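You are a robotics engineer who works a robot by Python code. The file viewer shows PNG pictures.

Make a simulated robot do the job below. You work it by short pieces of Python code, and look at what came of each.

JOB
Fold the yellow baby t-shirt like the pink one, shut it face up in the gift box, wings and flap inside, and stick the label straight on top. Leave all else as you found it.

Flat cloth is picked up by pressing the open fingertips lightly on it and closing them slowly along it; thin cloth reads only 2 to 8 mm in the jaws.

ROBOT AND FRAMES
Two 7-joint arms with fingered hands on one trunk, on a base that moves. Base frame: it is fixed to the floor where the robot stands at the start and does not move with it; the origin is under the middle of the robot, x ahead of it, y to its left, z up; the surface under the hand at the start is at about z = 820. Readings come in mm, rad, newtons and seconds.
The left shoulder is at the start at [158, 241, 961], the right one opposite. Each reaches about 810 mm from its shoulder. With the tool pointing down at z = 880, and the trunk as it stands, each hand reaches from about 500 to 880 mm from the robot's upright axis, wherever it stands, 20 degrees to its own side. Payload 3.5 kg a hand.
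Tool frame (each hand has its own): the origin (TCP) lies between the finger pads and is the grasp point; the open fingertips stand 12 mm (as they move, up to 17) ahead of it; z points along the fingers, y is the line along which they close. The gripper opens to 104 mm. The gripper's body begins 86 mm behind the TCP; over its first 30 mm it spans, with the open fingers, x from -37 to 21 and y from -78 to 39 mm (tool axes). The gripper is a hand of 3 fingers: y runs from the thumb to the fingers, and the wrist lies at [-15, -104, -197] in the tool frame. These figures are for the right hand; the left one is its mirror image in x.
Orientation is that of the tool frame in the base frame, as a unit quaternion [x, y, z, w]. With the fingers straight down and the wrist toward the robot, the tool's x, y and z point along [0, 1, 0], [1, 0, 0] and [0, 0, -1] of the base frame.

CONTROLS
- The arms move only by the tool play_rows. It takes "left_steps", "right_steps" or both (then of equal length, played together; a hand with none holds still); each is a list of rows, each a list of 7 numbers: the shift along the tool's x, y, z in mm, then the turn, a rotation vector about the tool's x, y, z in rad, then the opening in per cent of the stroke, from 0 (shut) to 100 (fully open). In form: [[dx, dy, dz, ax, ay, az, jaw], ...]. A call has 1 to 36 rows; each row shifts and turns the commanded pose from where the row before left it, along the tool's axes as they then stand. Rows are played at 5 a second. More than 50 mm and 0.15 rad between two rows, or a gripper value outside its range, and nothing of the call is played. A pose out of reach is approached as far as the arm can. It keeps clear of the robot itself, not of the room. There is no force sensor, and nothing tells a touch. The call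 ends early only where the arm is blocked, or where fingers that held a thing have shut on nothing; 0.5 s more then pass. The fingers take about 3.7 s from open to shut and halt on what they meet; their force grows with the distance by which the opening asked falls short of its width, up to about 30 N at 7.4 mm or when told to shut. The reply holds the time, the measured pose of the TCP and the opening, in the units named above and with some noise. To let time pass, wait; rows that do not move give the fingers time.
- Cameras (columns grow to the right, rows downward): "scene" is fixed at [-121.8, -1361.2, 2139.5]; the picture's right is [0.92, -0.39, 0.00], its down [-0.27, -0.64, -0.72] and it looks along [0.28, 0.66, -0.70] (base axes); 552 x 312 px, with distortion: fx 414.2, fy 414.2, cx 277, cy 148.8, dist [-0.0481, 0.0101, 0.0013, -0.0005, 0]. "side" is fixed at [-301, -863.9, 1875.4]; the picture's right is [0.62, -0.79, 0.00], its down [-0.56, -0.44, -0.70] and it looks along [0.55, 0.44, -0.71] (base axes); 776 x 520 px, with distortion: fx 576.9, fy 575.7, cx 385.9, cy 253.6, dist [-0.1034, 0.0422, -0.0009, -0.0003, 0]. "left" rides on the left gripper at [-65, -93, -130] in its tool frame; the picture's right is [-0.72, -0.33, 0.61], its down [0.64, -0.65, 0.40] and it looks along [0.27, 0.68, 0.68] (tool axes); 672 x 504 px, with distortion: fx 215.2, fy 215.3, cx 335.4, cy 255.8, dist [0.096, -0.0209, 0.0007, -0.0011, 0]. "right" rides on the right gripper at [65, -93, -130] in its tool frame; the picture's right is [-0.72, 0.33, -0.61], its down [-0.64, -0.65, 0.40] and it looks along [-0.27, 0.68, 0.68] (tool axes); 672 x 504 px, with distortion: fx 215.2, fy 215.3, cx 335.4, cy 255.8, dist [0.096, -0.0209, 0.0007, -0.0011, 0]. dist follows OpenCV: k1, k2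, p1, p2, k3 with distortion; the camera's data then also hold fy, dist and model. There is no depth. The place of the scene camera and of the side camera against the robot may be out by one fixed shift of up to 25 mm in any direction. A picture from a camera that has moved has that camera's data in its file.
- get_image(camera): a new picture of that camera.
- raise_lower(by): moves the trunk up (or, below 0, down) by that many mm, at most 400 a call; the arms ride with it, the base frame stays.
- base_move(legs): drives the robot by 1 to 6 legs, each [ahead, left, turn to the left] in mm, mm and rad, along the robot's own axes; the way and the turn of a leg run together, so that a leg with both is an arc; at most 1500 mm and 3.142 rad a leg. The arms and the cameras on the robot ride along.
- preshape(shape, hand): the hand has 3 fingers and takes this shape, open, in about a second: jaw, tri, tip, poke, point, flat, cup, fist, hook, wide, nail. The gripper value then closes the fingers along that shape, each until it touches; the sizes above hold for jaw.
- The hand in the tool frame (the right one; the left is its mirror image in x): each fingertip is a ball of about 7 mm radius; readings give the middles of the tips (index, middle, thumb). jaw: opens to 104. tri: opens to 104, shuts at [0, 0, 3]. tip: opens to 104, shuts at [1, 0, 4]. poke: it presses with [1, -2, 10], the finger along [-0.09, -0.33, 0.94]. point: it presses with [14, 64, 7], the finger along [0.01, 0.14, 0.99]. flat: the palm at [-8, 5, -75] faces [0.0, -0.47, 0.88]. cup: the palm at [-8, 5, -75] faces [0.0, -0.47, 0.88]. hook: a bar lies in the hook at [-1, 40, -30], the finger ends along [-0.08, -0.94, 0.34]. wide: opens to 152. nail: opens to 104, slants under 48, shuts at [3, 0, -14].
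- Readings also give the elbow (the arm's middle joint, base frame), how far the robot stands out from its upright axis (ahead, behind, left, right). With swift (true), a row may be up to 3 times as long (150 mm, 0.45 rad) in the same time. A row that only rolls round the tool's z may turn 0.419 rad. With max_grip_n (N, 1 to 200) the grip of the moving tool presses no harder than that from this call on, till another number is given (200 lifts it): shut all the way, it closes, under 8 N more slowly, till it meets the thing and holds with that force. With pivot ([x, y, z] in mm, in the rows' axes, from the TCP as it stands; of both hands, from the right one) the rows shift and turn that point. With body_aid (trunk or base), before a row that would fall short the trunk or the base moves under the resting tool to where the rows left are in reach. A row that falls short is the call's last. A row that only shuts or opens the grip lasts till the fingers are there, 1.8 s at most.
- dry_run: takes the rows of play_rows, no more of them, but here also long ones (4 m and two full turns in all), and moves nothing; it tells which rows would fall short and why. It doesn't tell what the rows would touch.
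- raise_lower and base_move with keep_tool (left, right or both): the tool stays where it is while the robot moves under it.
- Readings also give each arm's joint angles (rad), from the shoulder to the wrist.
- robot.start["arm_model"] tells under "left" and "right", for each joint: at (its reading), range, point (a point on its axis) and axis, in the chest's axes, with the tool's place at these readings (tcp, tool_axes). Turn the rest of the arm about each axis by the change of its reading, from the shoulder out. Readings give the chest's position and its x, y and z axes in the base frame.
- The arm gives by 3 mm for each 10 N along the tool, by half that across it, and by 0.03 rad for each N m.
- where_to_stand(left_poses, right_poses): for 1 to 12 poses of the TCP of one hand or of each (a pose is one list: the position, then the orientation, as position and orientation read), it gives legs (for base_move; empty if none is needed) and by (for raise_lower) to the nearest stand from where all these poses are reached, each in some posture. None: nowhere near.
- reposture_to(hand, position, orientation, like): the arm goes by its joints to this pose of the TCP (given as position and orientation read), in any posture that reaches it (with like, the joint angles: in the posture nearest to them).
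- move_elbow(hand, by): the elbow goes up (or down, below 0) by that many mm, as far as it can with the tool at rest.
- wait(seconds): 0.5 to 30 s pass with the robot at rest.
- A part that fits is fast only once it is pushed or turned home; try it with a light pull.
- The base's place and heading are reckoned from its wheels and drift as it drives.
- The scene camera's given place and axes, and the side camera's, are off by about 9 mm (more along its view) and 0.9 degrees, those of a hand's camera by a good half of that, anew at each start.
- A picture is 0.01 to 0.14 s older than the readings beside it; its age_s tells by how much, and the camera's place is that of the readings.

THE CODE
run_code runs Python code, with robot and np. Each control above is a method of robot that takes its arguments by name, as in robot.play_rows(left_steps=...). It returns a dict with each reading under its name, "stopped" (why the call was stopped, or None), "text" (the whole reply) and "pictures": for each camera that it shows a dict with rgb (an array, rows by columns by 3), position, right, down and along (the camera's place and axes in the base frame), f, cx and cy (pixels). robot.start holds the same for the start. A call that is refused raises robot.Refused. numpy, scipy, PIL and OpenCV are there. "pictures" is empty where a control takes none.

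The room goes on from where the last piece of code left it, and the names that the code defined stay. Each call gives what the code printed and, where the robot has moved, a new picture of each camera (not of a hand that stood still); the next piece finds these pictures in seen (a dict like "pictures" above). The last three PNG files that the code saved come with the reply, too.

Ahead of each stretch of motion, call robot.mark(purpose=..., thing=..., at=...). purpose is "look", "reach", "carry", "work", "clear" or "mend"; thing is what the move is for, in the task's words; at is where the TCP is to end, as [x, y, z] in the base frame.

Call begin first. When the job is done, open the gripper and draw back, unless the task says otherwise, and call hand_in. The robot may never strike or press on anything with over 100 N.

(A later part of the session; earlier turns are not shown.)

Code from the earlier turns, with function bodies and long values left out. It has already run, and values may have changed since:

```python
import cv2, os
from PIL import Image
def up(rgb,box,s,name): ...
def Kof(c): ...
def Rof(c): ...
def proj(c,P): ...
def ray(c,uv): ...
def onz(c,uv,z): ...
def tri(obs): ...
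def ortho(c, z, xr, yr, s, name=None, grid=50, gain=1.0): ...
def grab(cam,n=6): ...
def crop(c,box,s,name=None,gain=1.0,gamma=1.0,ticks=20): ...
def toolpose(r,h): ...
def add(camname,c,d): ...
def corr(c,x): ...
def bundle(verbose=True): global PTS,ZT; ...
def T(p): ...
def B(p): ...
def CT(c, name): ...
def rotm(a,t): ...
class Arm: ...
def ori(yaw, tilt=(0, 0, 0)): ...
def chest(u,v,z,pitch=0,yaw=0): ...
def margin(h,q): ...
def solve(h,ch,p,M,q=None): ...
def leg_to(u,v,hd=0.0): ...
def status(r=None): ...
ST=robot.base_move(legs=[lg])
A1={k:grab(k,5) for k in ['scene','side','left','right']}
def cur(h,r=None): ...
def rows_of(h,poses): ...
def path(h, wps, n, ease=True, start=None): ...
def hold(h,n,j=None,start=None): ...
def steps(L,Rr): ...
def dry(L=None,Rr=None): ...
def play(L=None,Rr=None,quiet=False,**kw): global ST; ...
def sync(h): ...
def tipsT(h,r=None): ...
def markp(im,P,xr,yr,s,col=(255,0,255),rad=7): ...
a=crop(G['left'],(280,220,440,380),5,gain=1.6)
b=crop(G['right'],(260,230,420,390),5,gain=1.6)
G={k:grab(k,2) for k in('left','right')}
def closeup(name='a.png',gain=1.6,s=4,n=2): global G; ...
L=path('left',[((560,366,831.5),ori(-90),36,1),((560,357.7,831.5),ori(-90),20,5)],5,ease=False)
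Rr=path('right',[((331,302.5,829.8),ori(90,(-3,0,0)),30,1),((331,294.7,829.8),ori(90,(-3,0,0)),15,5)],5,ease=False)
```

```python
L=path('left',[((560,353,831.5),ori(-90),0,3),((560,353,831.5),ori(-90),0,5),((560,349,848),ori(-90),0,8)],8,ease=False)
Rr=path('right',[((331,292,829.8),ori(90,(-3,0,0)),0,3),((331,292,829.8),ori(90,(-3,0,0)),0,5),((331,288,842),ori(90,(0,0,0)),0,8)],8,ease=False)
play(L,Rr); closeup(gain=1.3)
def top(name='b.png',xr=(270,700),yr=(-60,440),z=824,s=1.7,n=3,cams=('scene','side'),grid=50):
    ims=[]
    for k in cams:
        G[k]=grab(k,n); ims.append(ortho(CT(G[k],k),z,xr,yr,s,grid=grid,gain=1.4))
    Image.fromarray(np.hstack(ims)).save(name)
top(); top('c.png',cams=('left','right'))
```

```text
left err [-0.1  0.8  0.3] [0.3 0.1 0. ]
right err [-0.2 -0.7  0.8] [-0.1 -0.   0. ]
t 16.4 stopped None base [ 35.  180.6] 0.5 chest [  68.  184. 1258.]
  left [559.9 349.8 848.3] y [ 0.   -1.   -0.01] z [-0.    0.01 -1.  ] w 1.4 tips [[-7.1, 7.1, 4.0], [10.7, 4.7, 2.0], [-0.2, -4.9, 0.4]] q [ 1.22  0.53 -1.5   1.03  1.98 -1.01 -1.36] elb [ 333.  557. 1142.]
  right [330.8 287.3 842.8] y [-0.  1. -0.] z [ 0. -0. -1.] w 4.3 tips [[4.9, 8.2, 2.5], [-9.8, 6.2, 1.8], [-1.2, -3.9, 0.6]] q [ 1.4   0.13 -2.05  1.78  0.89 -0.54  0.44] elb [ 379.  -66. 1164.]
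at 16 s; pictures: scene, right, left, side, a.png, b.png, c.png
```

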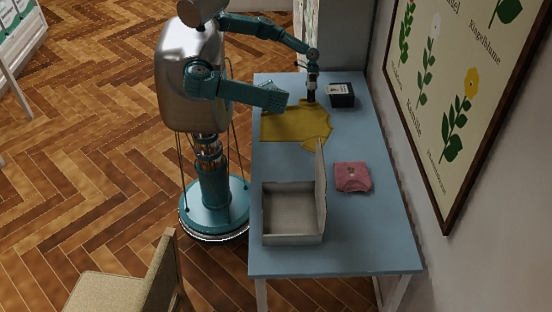

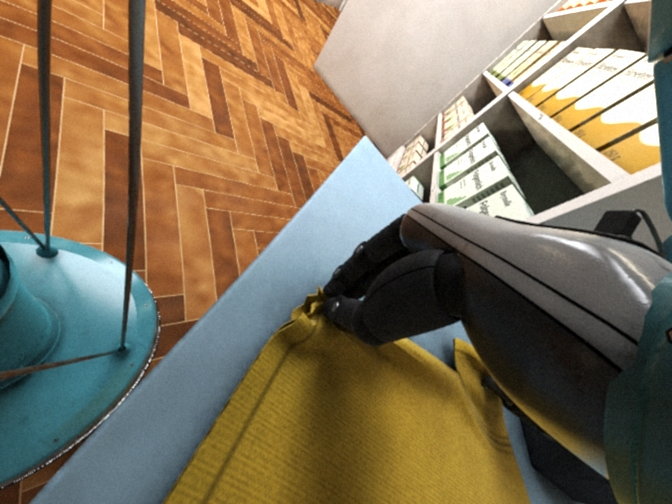

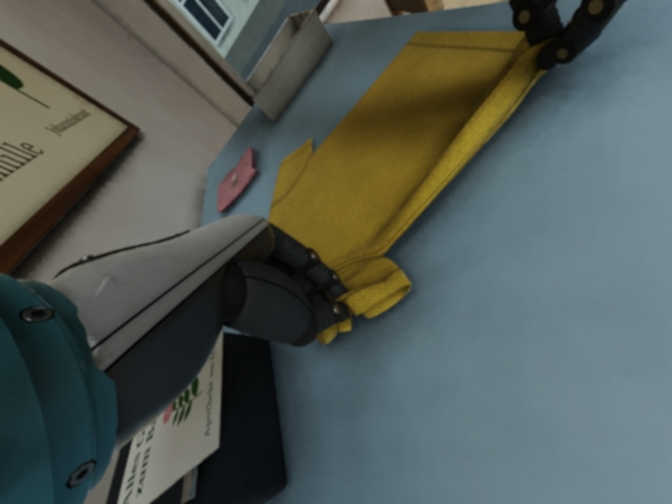

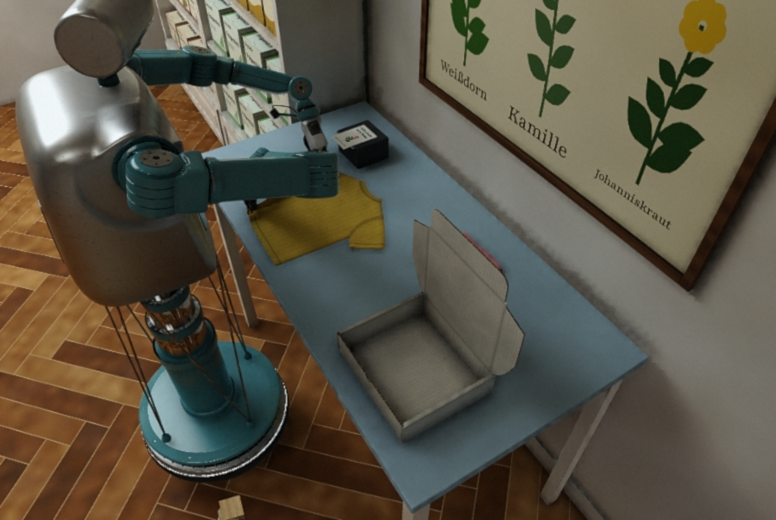

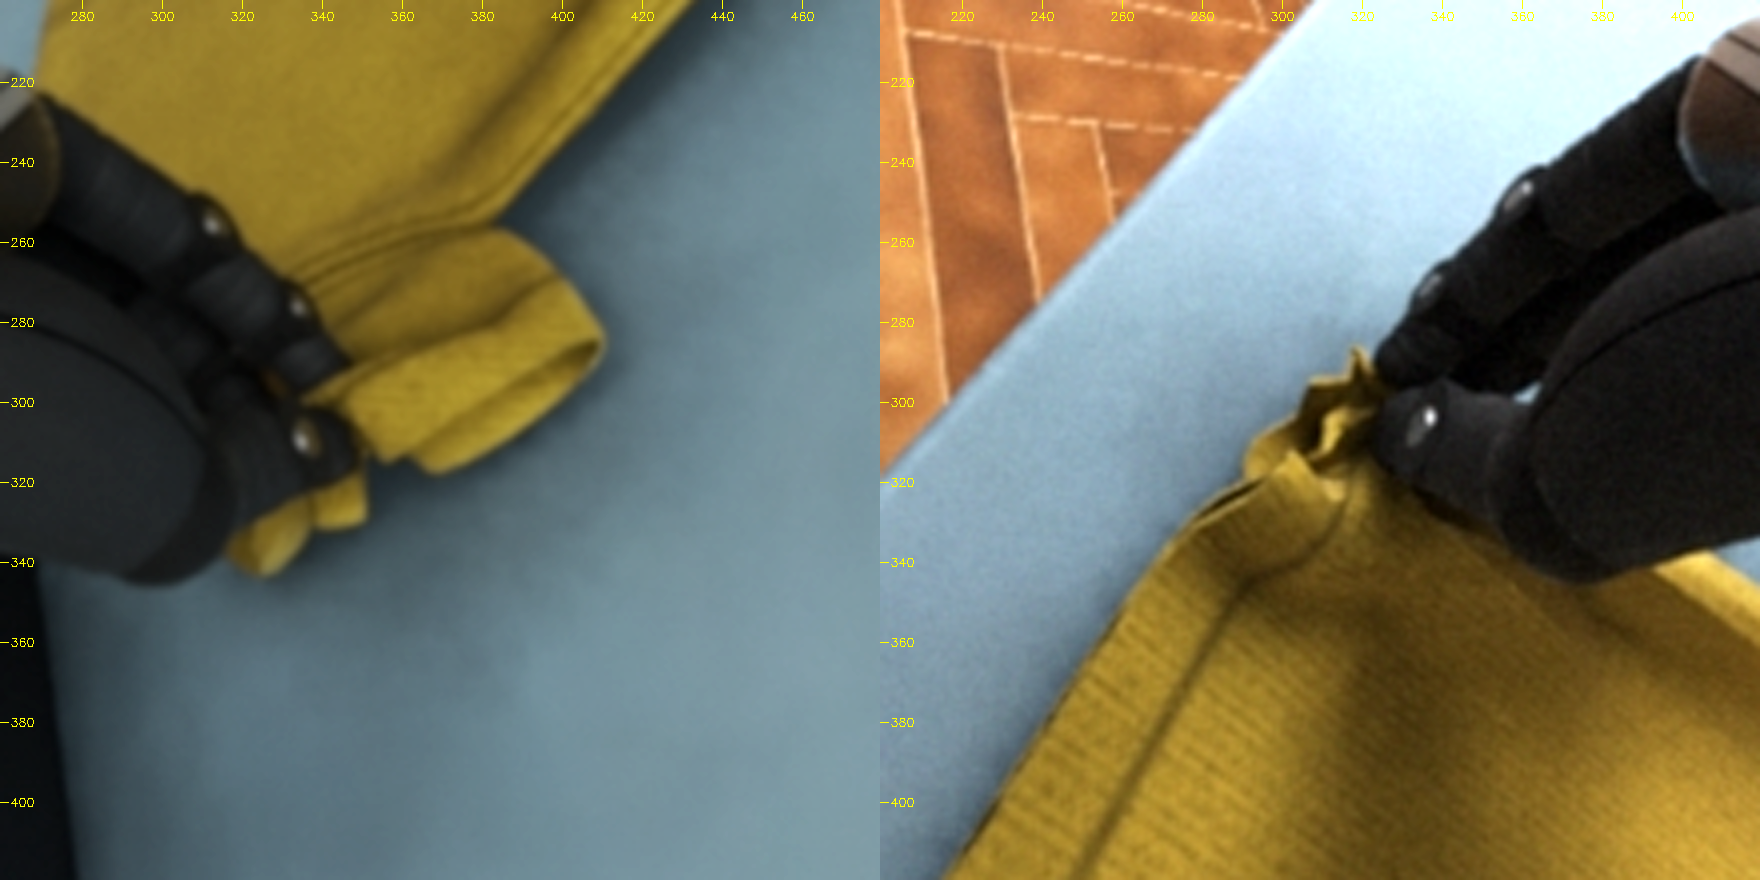

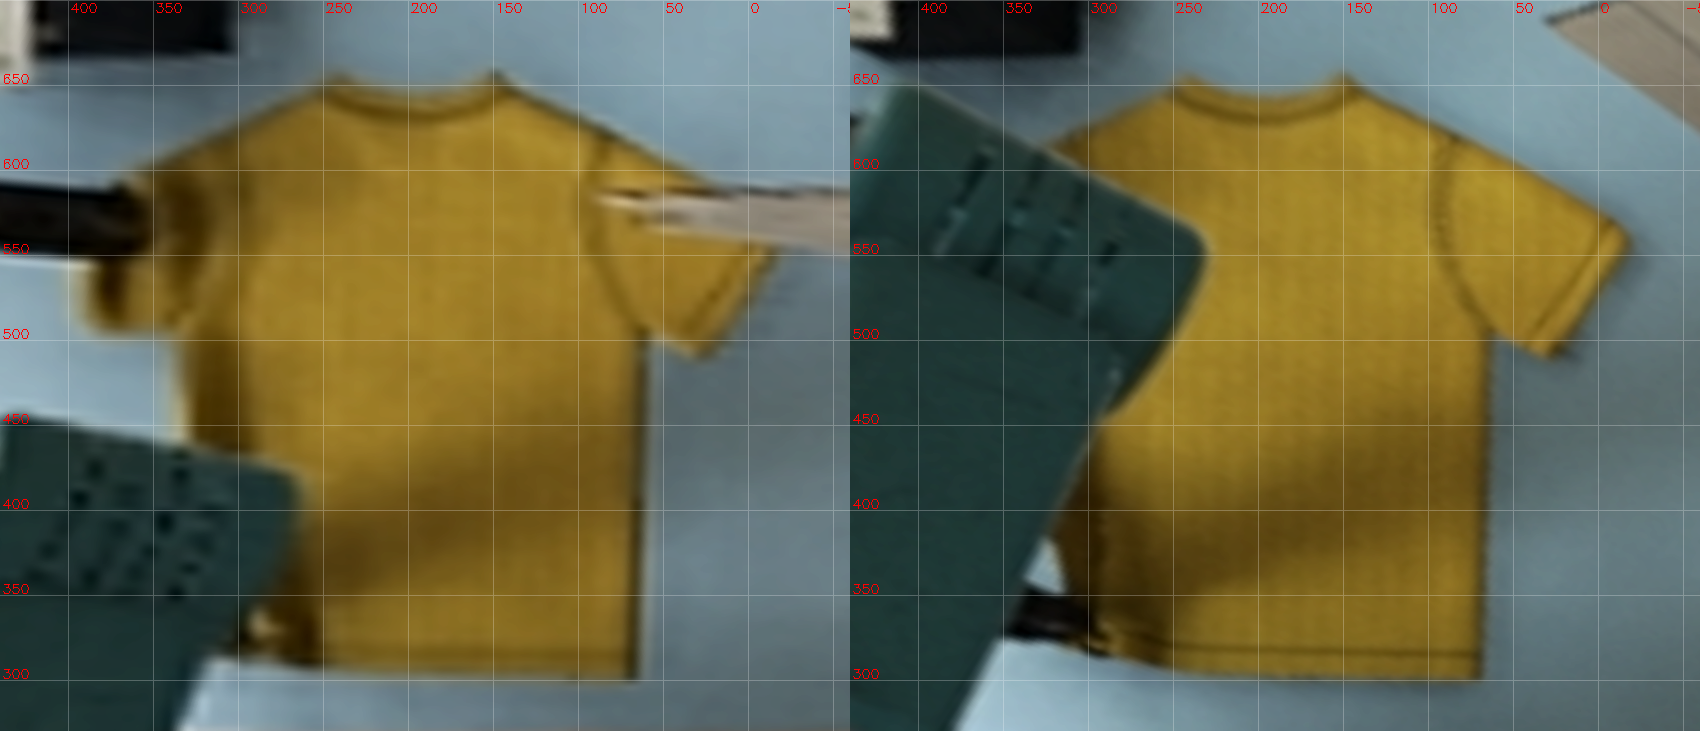

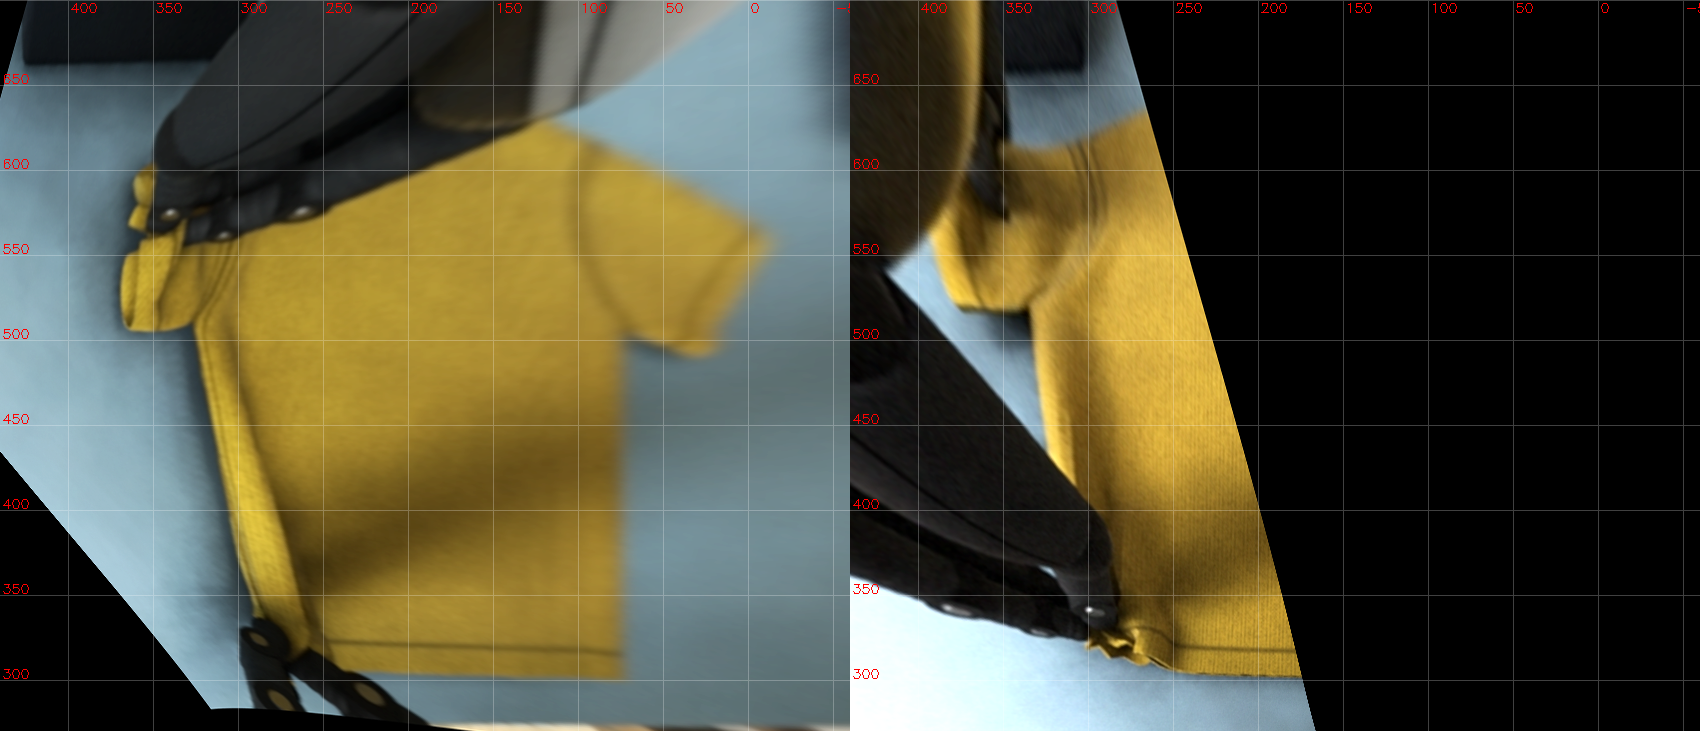

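```python
L=path('left',[((560,322,876),ori(-90,(0,0,0)),0,1),((560,269,890),ori(-90,(4,0,0)),0,2),((560,218,876),ori(-90,(8,0,0)),0,3),((560,188,848),ori(-90,(12,0,0)),0,4)],14)
Rr=path('right',[((331,280,850),ori(90,(6,0,0)),0,1),((331,268,854),ori(90,(15,0,0)),0,2),((331,254,851),ori(90,(24,0,0)),0,3),((331,243,843),ori(90,(30,0,0)),0,4)],14)
r=dry(L,Rr)
if 'every row is in reach' in r['text']:
    robot.mark(purpose='work',thing='fold the left side of the yellow t-shirt',at=B([560,188,848]).round().tolist())
    play(L,Rr); closeup(gain=1.3); top(); top('c.png',cams=('left','right'))
```

```text
left_steps 14 max step 20.4 0.025
right_steps 14 max step 5.2 0.056
every row is in reach
left fingertips at the last pose, as now bent (base frame): [[582.0, -27.0, 842.0], [599.0, -33.0, 845.0], [592.0, -20.0, 848.0]]
right fingertips at the last pose, as now bent (base frame): [[394.0, 118.0, 845.0], [407.0, 111.0, 845.0], [395.0, 105.0, 840.0]]
left err [ 0.8  0.2 -0.1] [ 0.3 -0.2  0. ]
right err [-0.2  0.2  0.2] [ 0.2 -0.   0.1]
t 19.8 stopped None base [ 35.1 180.6] 0.5 chest [  69.  184. 1257.]
  left [560.8 188.2 847.9] y [ 0.   -0.98 -0.21] z [ 0.    0.21 -0.98] w 0.2 tips [[-7.1, 7.1, 4.0], [10.7, 4.7, 2.0], [-0.2, -4.8, 2.0]] q [ 1.34  0.06 -1.7   0.82  1.78 -0.96 -0.94] elb [ 372.  417. 1155.]
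  right [330.8 243.2 843.2] y [-0.    0.86  0.5 ] z [-0.    0.5  -0.86] w 1.9 tips [[5.4, 6.5, 3.4], [-10.6, 7.0, 2.9], [-1.7, -2.8, 1.3]] q [ 1.1   0.54 -1.96  1.81  0.55  0.07  0.32] elb [ 318. -186. 1103.]
at 20 s; pictures: scene, right, left, side, a.png, b.png, c.png
```

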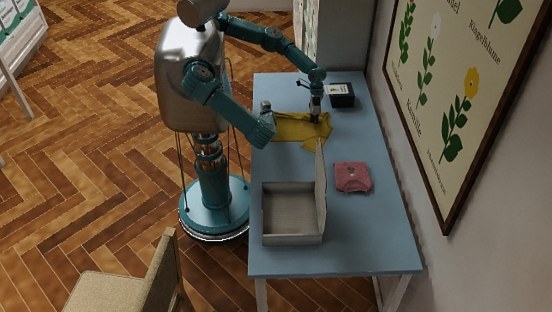

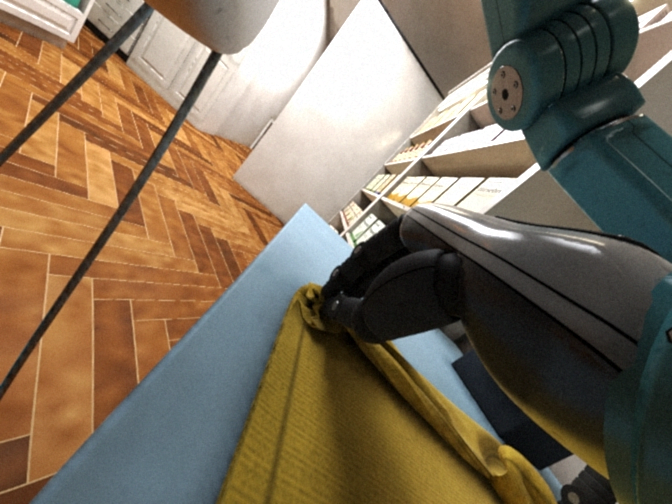

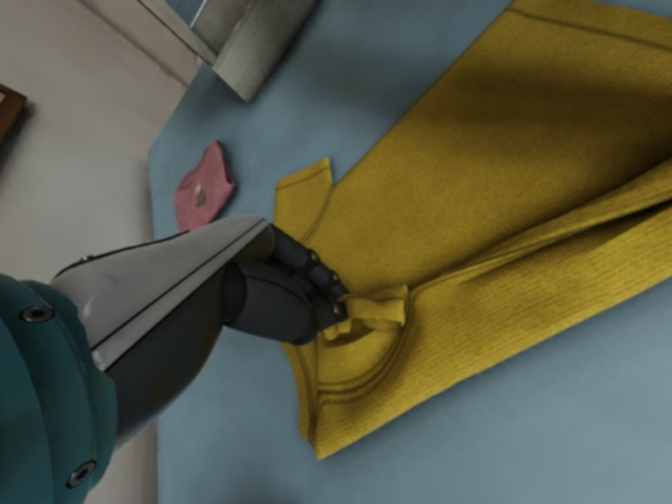

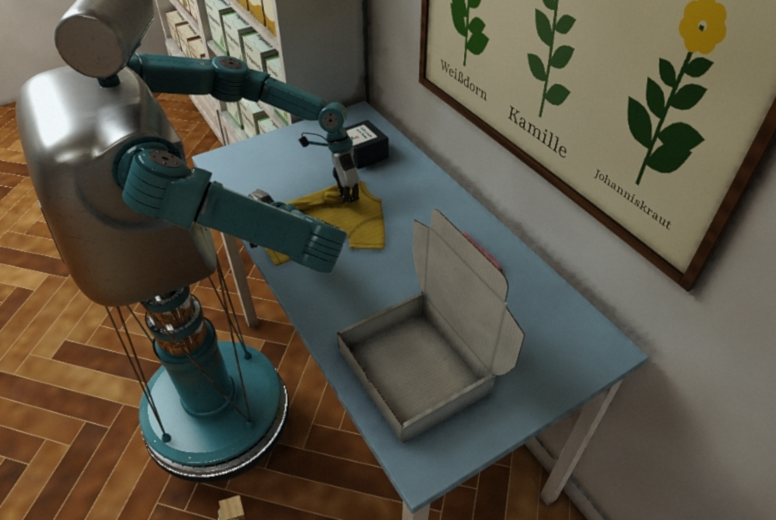

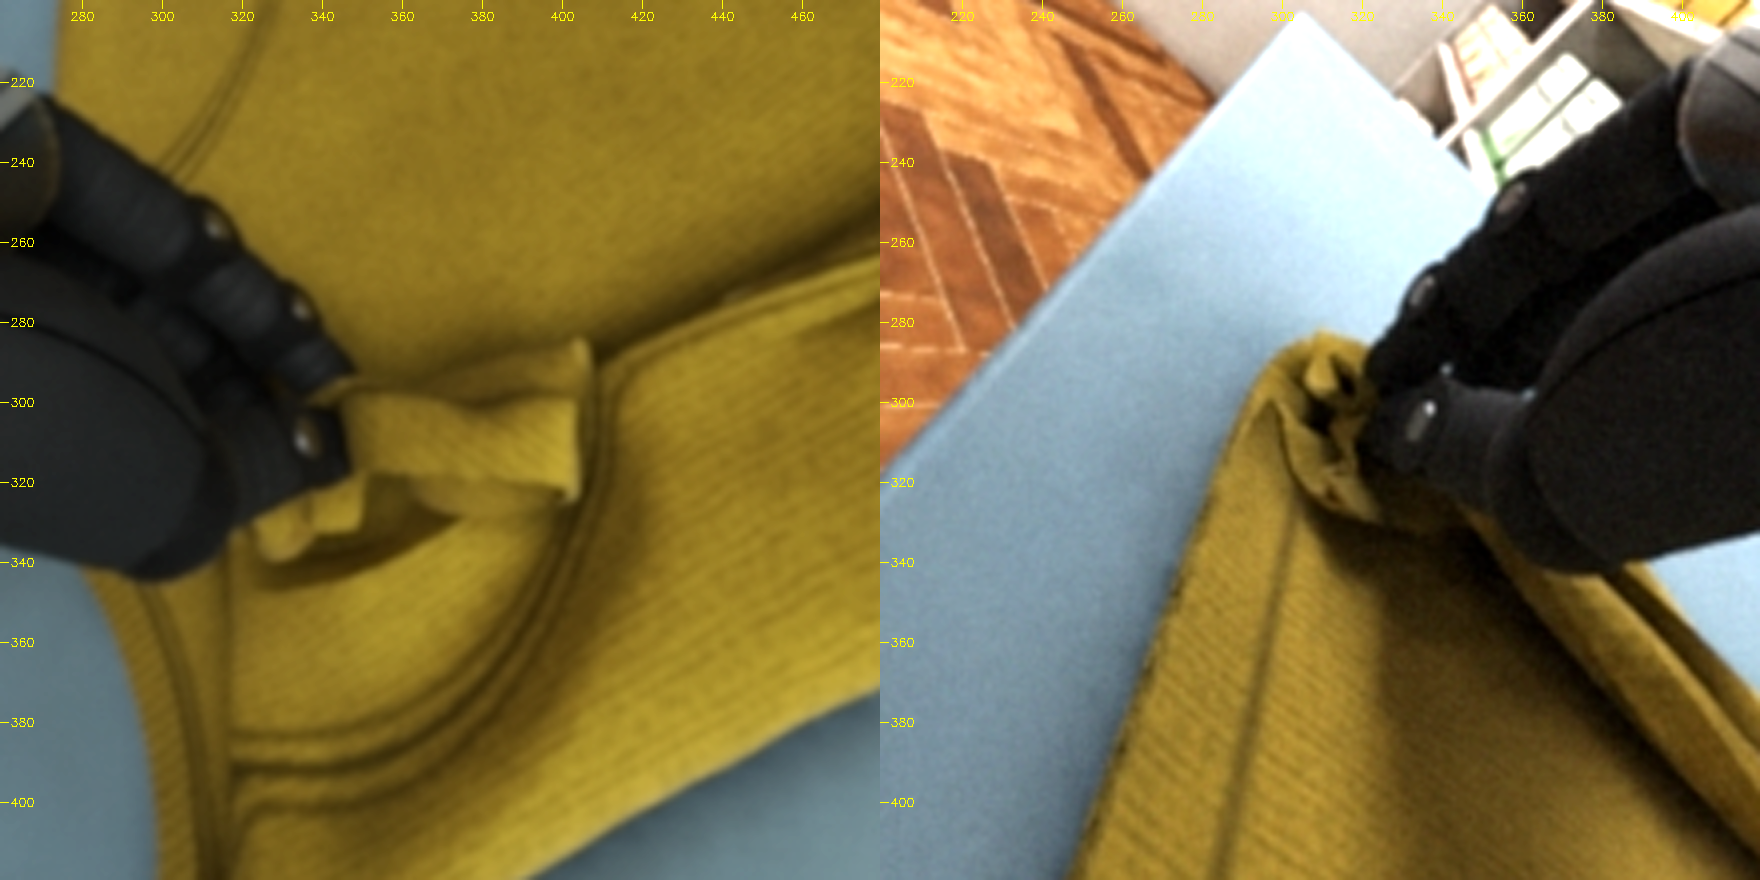

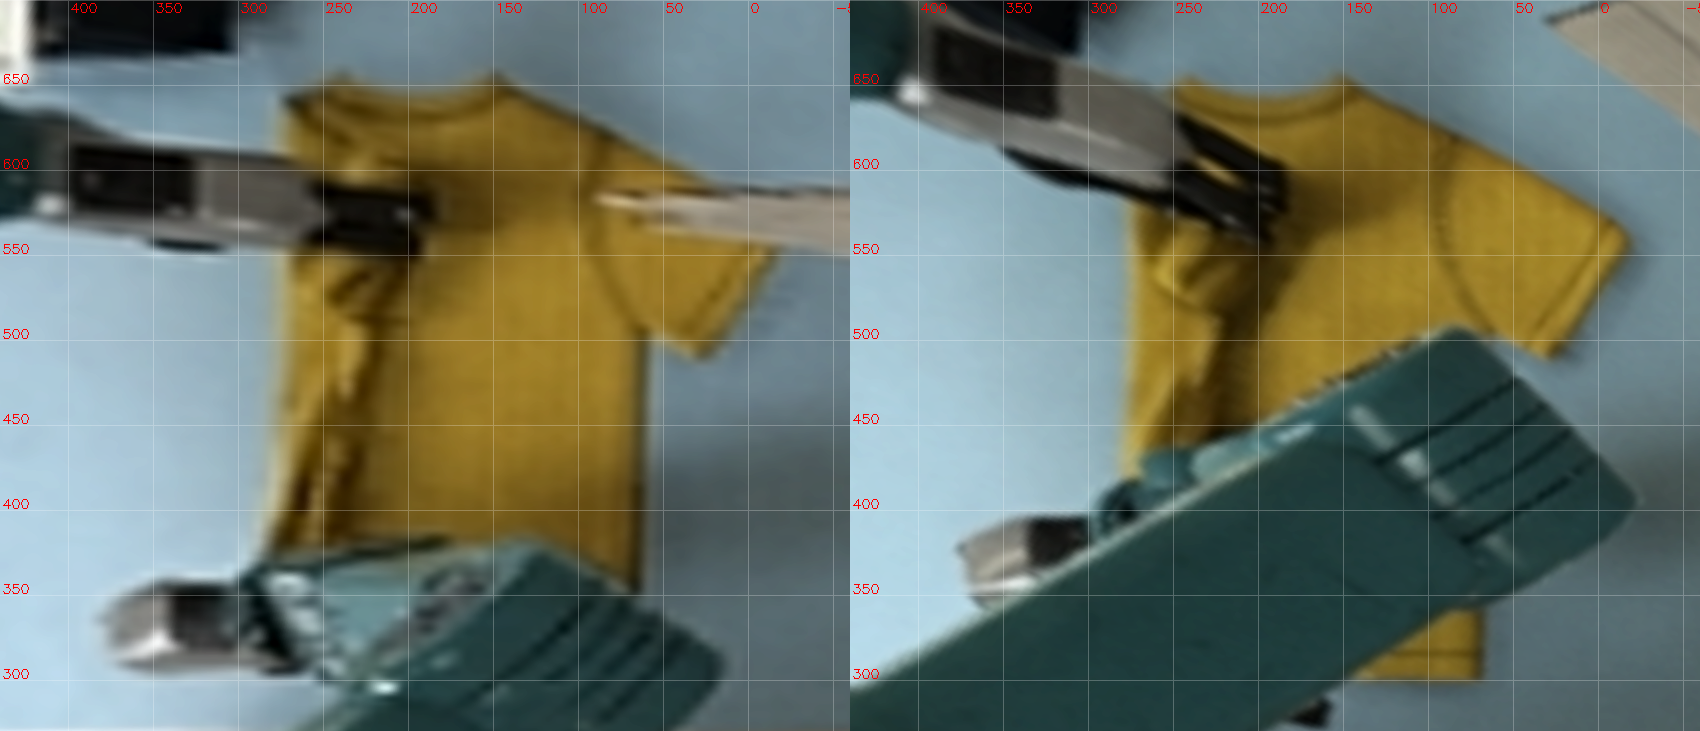

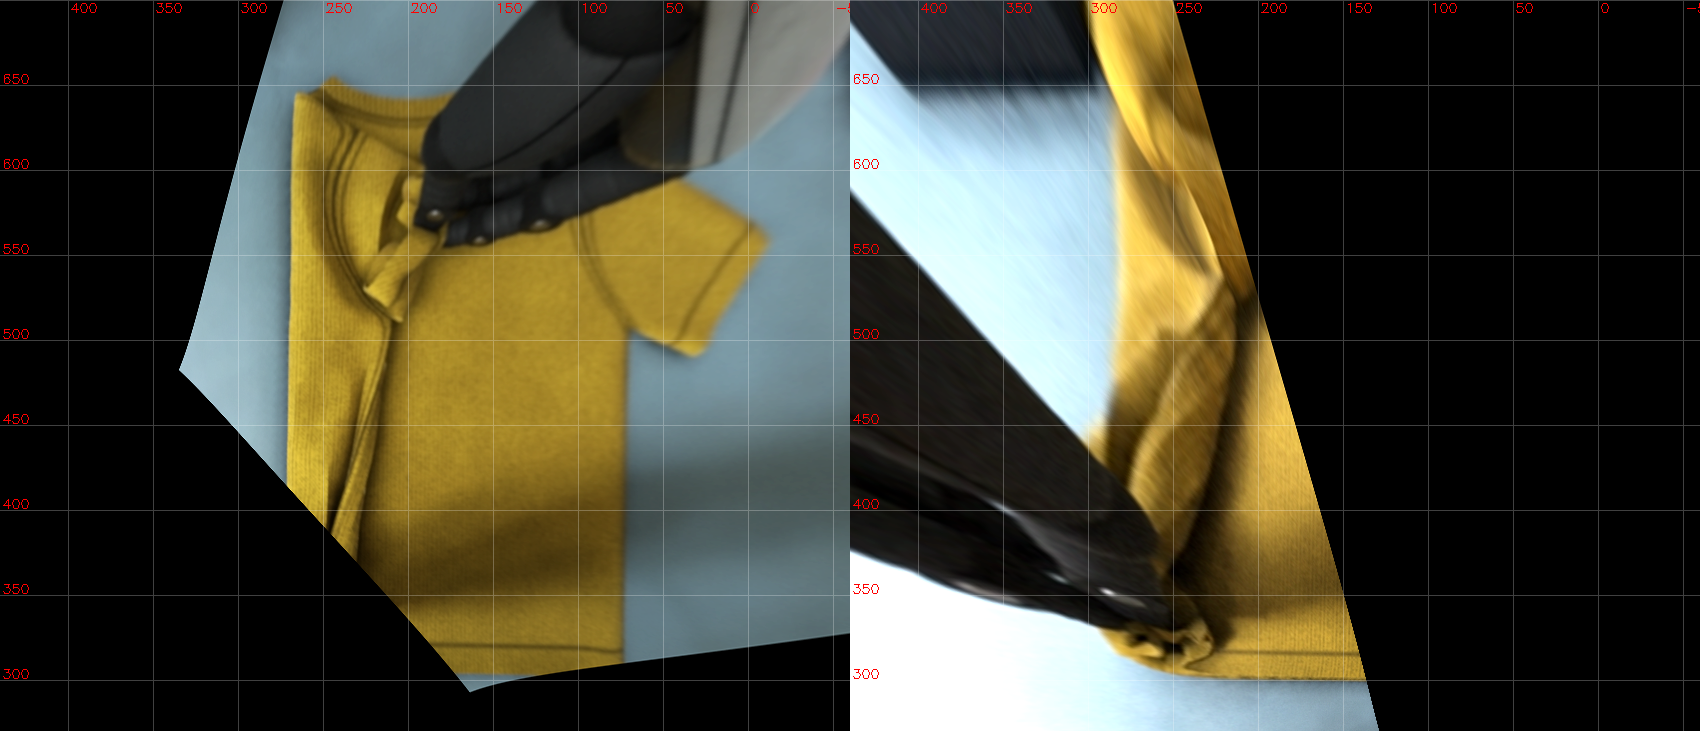

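```python
L=path('left',[((560,186,846),ori(-90,(10,0,0)),18,2),((558,176,844),ori(-90,(6,0,0)),18,4),((552,135,843),ori(-90,(0,0,0)),18,8),((535,125,890),ori(-85,(0,0,0)),18,11)],11,ease=False)
Rr=path('right',[((331,240,846),ori(90,(24,0,0)),18,2),((331,230,845),ori(90,(14,0,0)),18,4),((331,185,843),ori(90,(4,0,0)),18,8),((340,140,890),ori(88,(0,0,0)),18,11)],11,ease=False)
r=dry(L,Rr)
if 'every row is in reach' in r['text']:
    robot.mark(purpose='clear',thing='left side of the yellow t-shirt',at=B([535,125,890]).round().tolist())
    play(L,Rr); top(); top('c.png',cams=('left','right'))
```

```text
left_steps 11 max step 23.4 0.035
right_steps 11 max step 27.8 0.087
every row is in reach
left fingertips at the last pose, as now bent (base frame): [[536.0, -79.0, 886.0], [554.0, -82.0, 888.0], [546.0, -70.0, 888.0]]
right fingertips at the last pose, as now bent (base frame): [[364.0, 17.0, 887.0], [379.0, 12.0, 887.0], [367.0, 6.0, 889.0]]
left err [ 1.   0.9 -0.8] [ 0.2 -0.4  0.2]
right err [-0.3 -0.6  0.4] [ 0.1 -0.1 -0.1]
t 22.6 stopped None base [ 35.  180.6] 0.5 chest [  68.  184. 1258.]
  left [536.  125.9 889.2] y [ 0.09 -1.   -0.  ] z [ 0.01  0.   -1.  ] w 20.6 tips [[-6.4, 16.9, 3.9], [11.2, 16.6, 4.0], [-0.1, -18.7, 3.0]] q [ 1.36  0.14 -1.68  1.11  1.77 -0.76 -0.69] elb [ 374.  441. 1165.]
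  right [339.7 139.4 890.4] y [0.04 1.   0.  ] z [ 0.  0. -1.] w 19.7 tips [[6.5, 16.8, 3.8], [-10.3, 15.9, 3.9], [-0.3, -18.5, 3.3]] q [ 1.66  0.59 -2.23  2.17  0.89 -0.41  0.39] elb [ 356. -201. 1239.]
at 23 s; pictures: scene, right, left, side, b.png, c.png
```

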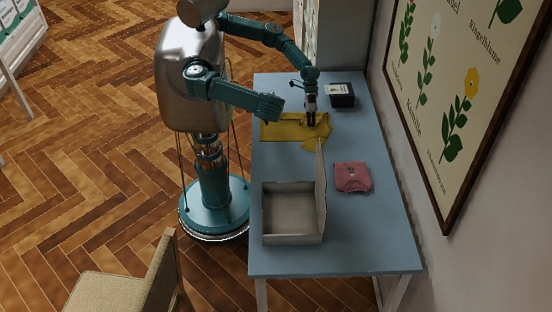

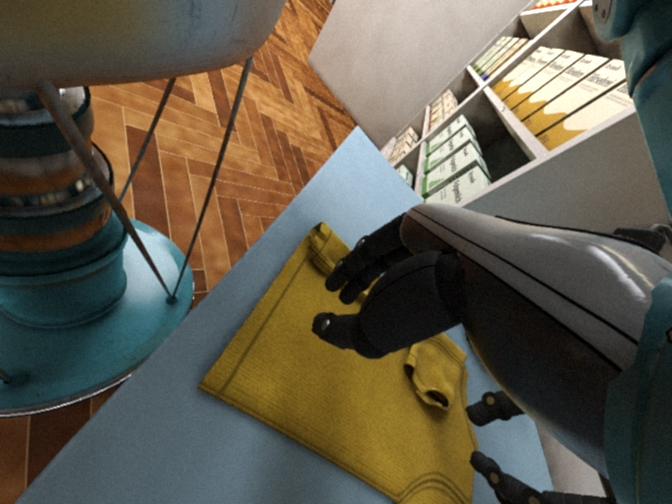

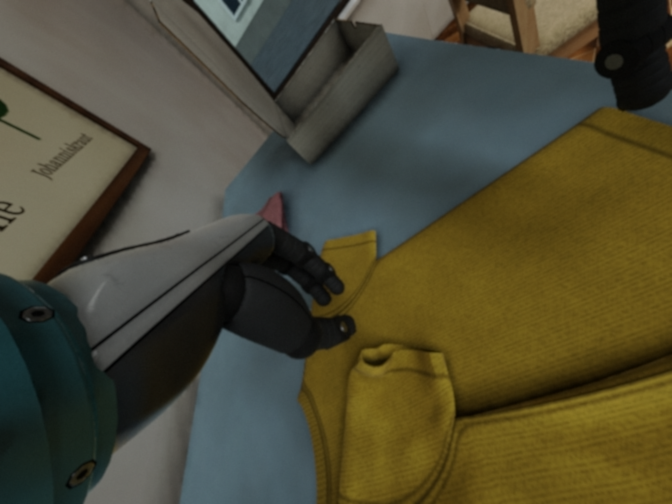

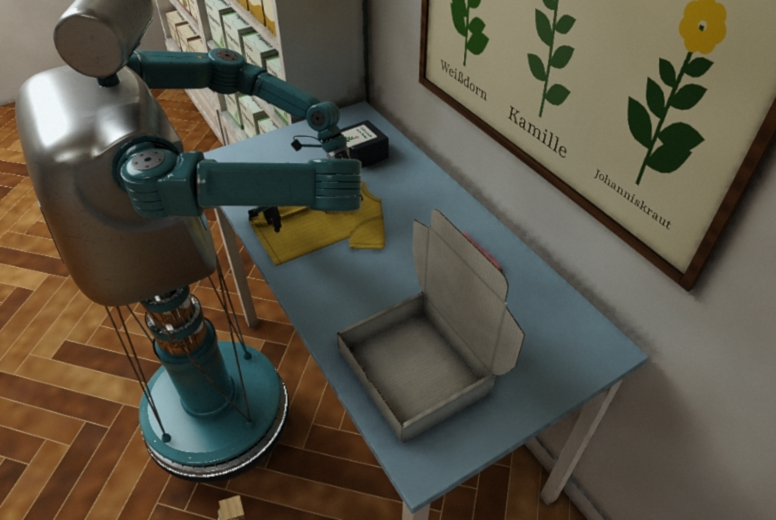

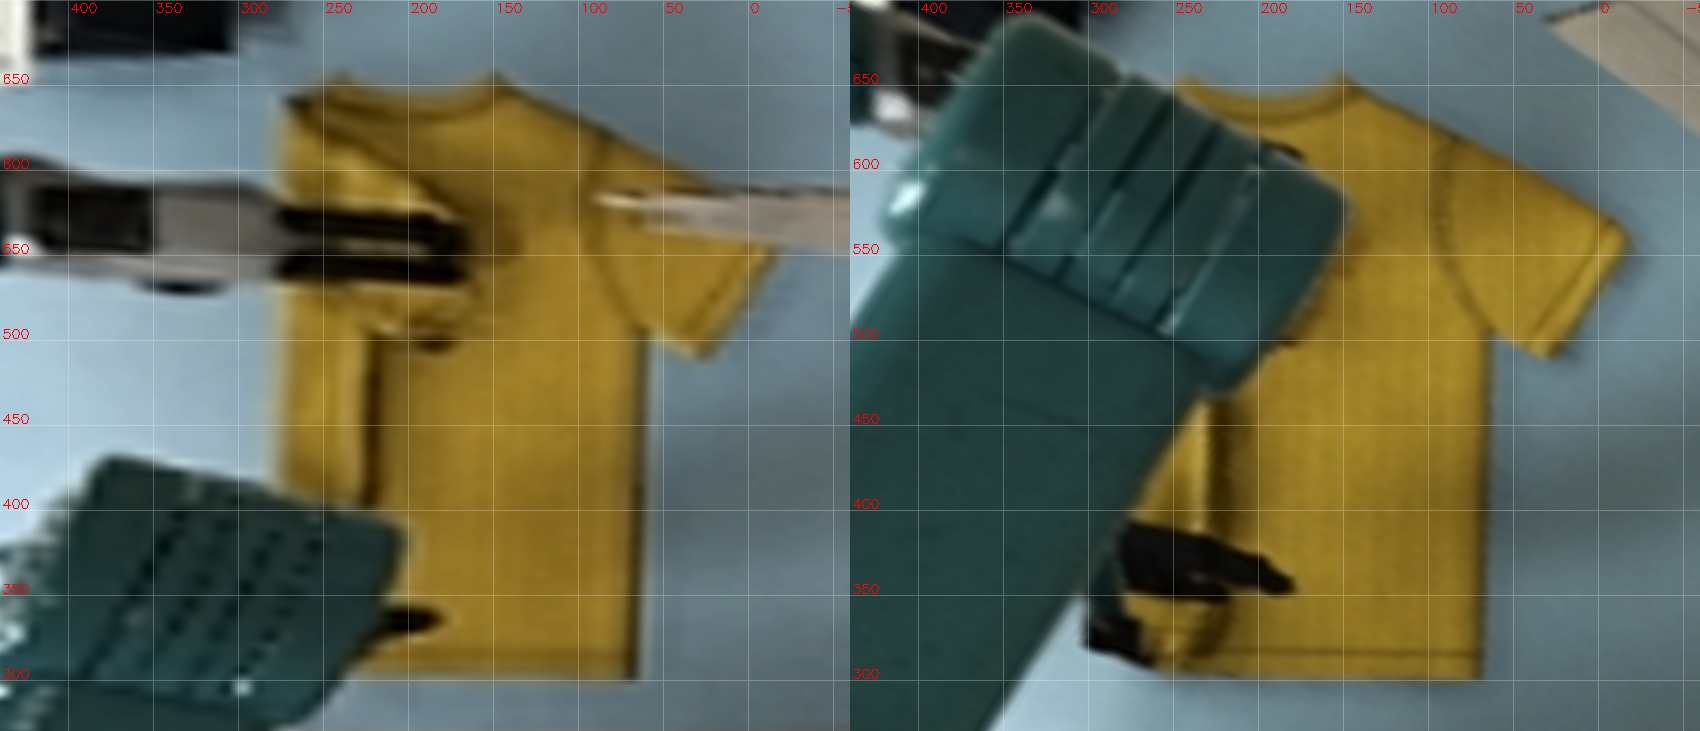

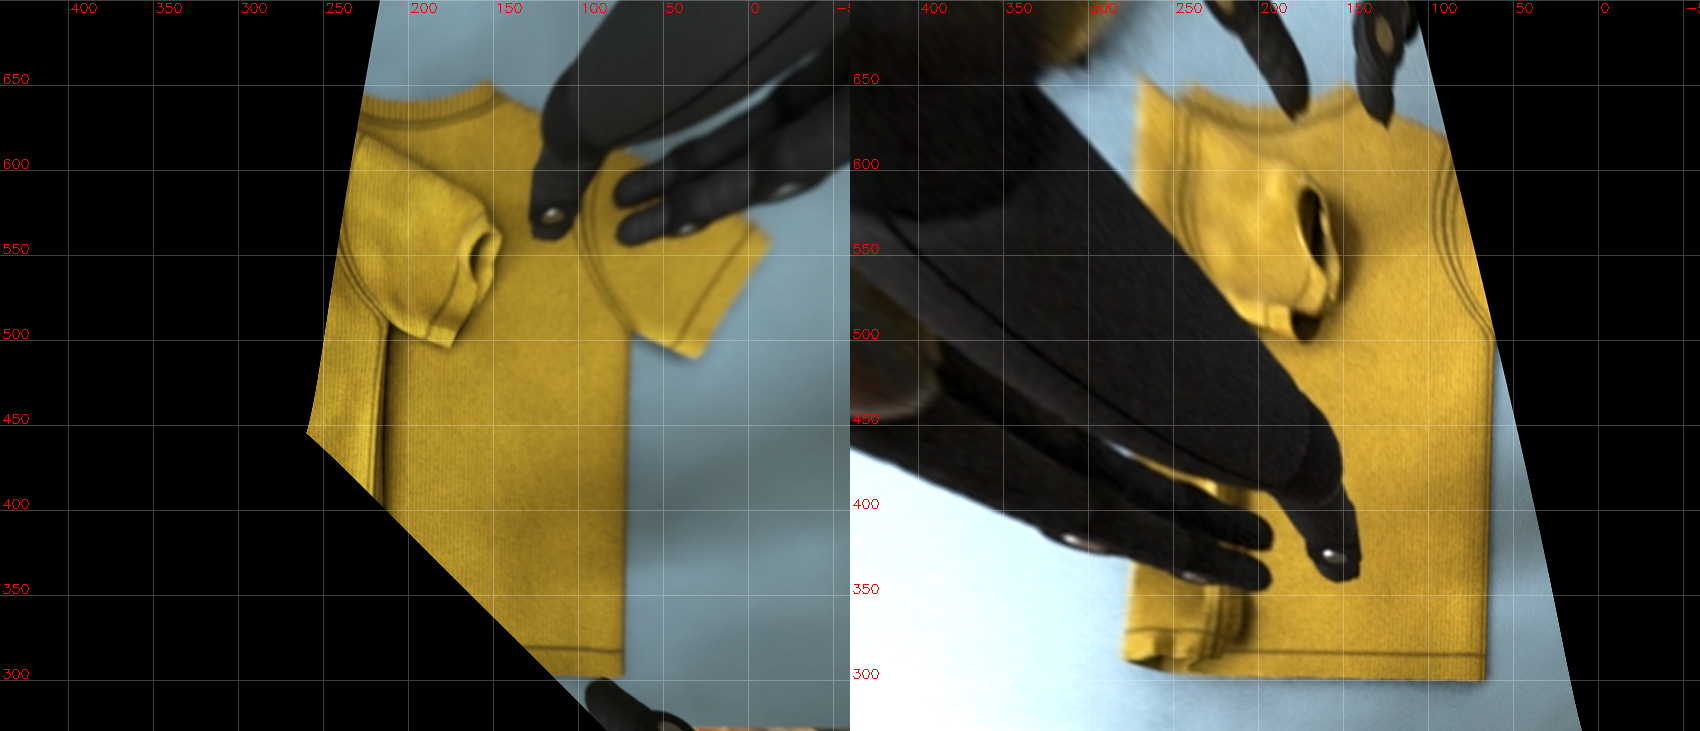

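```python
cs,cd,cr=CT(A1['scene'],'scene'),CT(A1['side'],'side'),CT(A1['right'],'right')
def onu(c,uv,u):
    v=ray(c,uv); t=(u-c['position'][0])/v[:,0]; return np.squeeze(c['position']+v*t[:,None]).round(1)
for n,uv in dict(wingLtip=(413.7,219.3),wingLmid=(412,250),lidTL=(428.8,227.5),lidTR=(505,303),wingRtip=(524,334),wingRmid=(515,365),flapL=(435,208.5),flapR=(501,271),flapRs=(507.5,287),hingeL=(423.5,296),hingeR=(490.5,371.5)).items():
    print(n,onu(cd,uv,533))
print(tri([(cd,(413.7,219.3)),(cs,(316.5,139))]),tri([(cd,(435,208.5)),(cs,(319,137))]))
L=path('left',[((470,165,900),ori(-88),25,1),((360,150,890),ori(-90),30,2),((326,88,850),ori(-90),30,3.2),((325,84.5,835),ori(-90,(2,0,0)),30,3.8),((325,84.5,830),ori(-90,(3,0,0)),30,4.3)],18)
Rr=path('right',[((375,40,900),ori(86),28,1),((490,22,890),ori(88),36,2),((552,17,852),ori(90),36,3.2),((553,17,836),ori(90),36,3.8),((553,17,831.5),ori(90),36,4.3)],18)
dry(L,Rr)
print(min(abs(a[0][1]-b[0][1]) for a,b in zip(L,Rr) if abs(a[0][0]-b[0][0])<120))
```

```text
wingLtip [ 533.  -191.7 1069.3]
wingLmid [ 533.  -189.4  977.7]
lidTL [ 533.  -245.1 1088.7]
lidTR [ 533.  -478.7 1096. ]
wingRtip [ 533.  -535.3 1071.3]
wingRmid [ 533.  -534.7  975.6]
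flapL [ 533.  -261.  1150.2]
flapR [ 533.  -454.9 1155.8]
flapRs [ 533.  -476.5 1135.9]
hingeL [ 533.  -241.2  875.5]
hingeR [ 533.  -481.2  883.5]
(array([ 530.6, -195.2, 1073.3]), array([0.1, 0.1])) (array([ 528.7, -267.6, 1153.8]), array([2.6, 2.6]))
left_steps 18 max step 38.0 0.015
right_steps 18 max step 39.0 0.01
every row is in reach
left fingertips at the last pose, as now bent (base frame): [[323.0, -50.0, 824.0], [338.0, -57.0, 824.0], [341.0, -20.0, 827.0]]
right fingertips at the last pose, as now bent (base frame): [[523.0, -164.0, 828.0], [538.0, -171.0, 828.0], [516.0, -199.0, 829.0]]
125.08342839152327
at 23 s; pictures: scene, side
```

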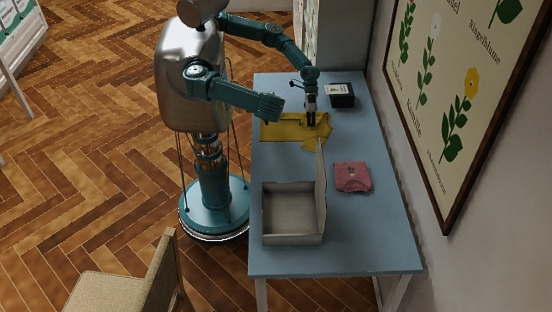

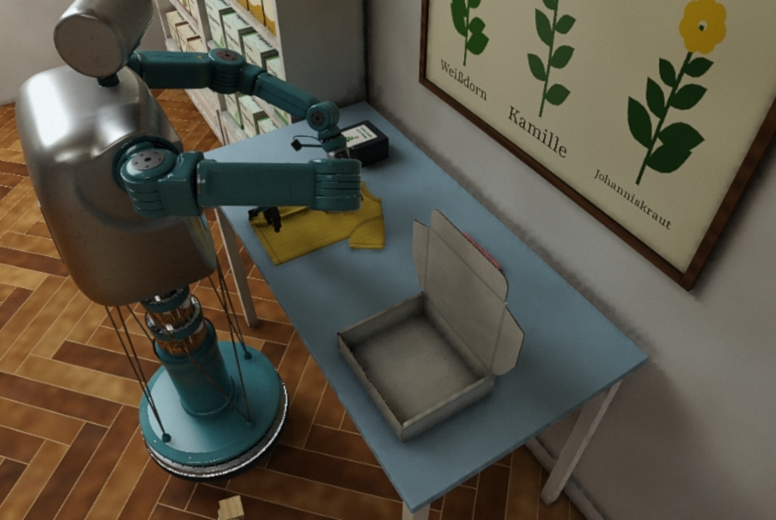

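```python
robot.mark(purpose='reach',thing='right sleeve and right hem corner of the yellow t-shirt',at=B([553,17,832]).round().tolist())
play(L,Rr); closeup(gain=1.3)
a=markp(ortho(CT(G['left'],'left'),823,(280,420),(20,160),5,grid=20,gain=1.3),tipsT('left'),(280,420),(20,160),5)
b=markp(ortho(CT(G['right'],'right'),823,(480,620),(-50,90),5,grid=20,gain=1.3),tipsT('right'),(480,620),(-50,90),5)
Image.fromarray(np.hstack([a,b])).save('b.png')
```

```text
left err [-0.1 -1.4  2.7] [-0.4 -0.2  0. ]
right err [-0.4 -0.1  2. ] [0.3 0.1 0. ]
t 26.8 stopped None base [ 35.1 180.5] 0.5 chest [  68.  184. 1258.]
  left [324.9  83.1 832.7] y [ 0.   -1.   -0.05] z [ 0.    0.05 -1.  ] w 28.8 tips [[-5.7, 20.9, 4.3], [11.4, 22.9, 3.1], [-0.2, -23.4, 3.3]] q [ 1.22  0.14 -1.88  1.74  0.93 -0.72  0.23] elb [ 356.  444. 1120.]
  right [552.6  16.9 833.5] y [-0.    1.    0.01] z [-0.    0.01 -1.  ] w 37.9 tips [[6.6, 26.2, 3.7], [-11.4, 26.1, 3.7], [0.7, -27.0, 3.1]] q [ 1.33  0.57 -1.81  1.07  2.27 -0.85 -1.46] elb [ 345. -192. 1163.]
at 27 s; pictures: scene, right, left, side, a.png, b.png
```

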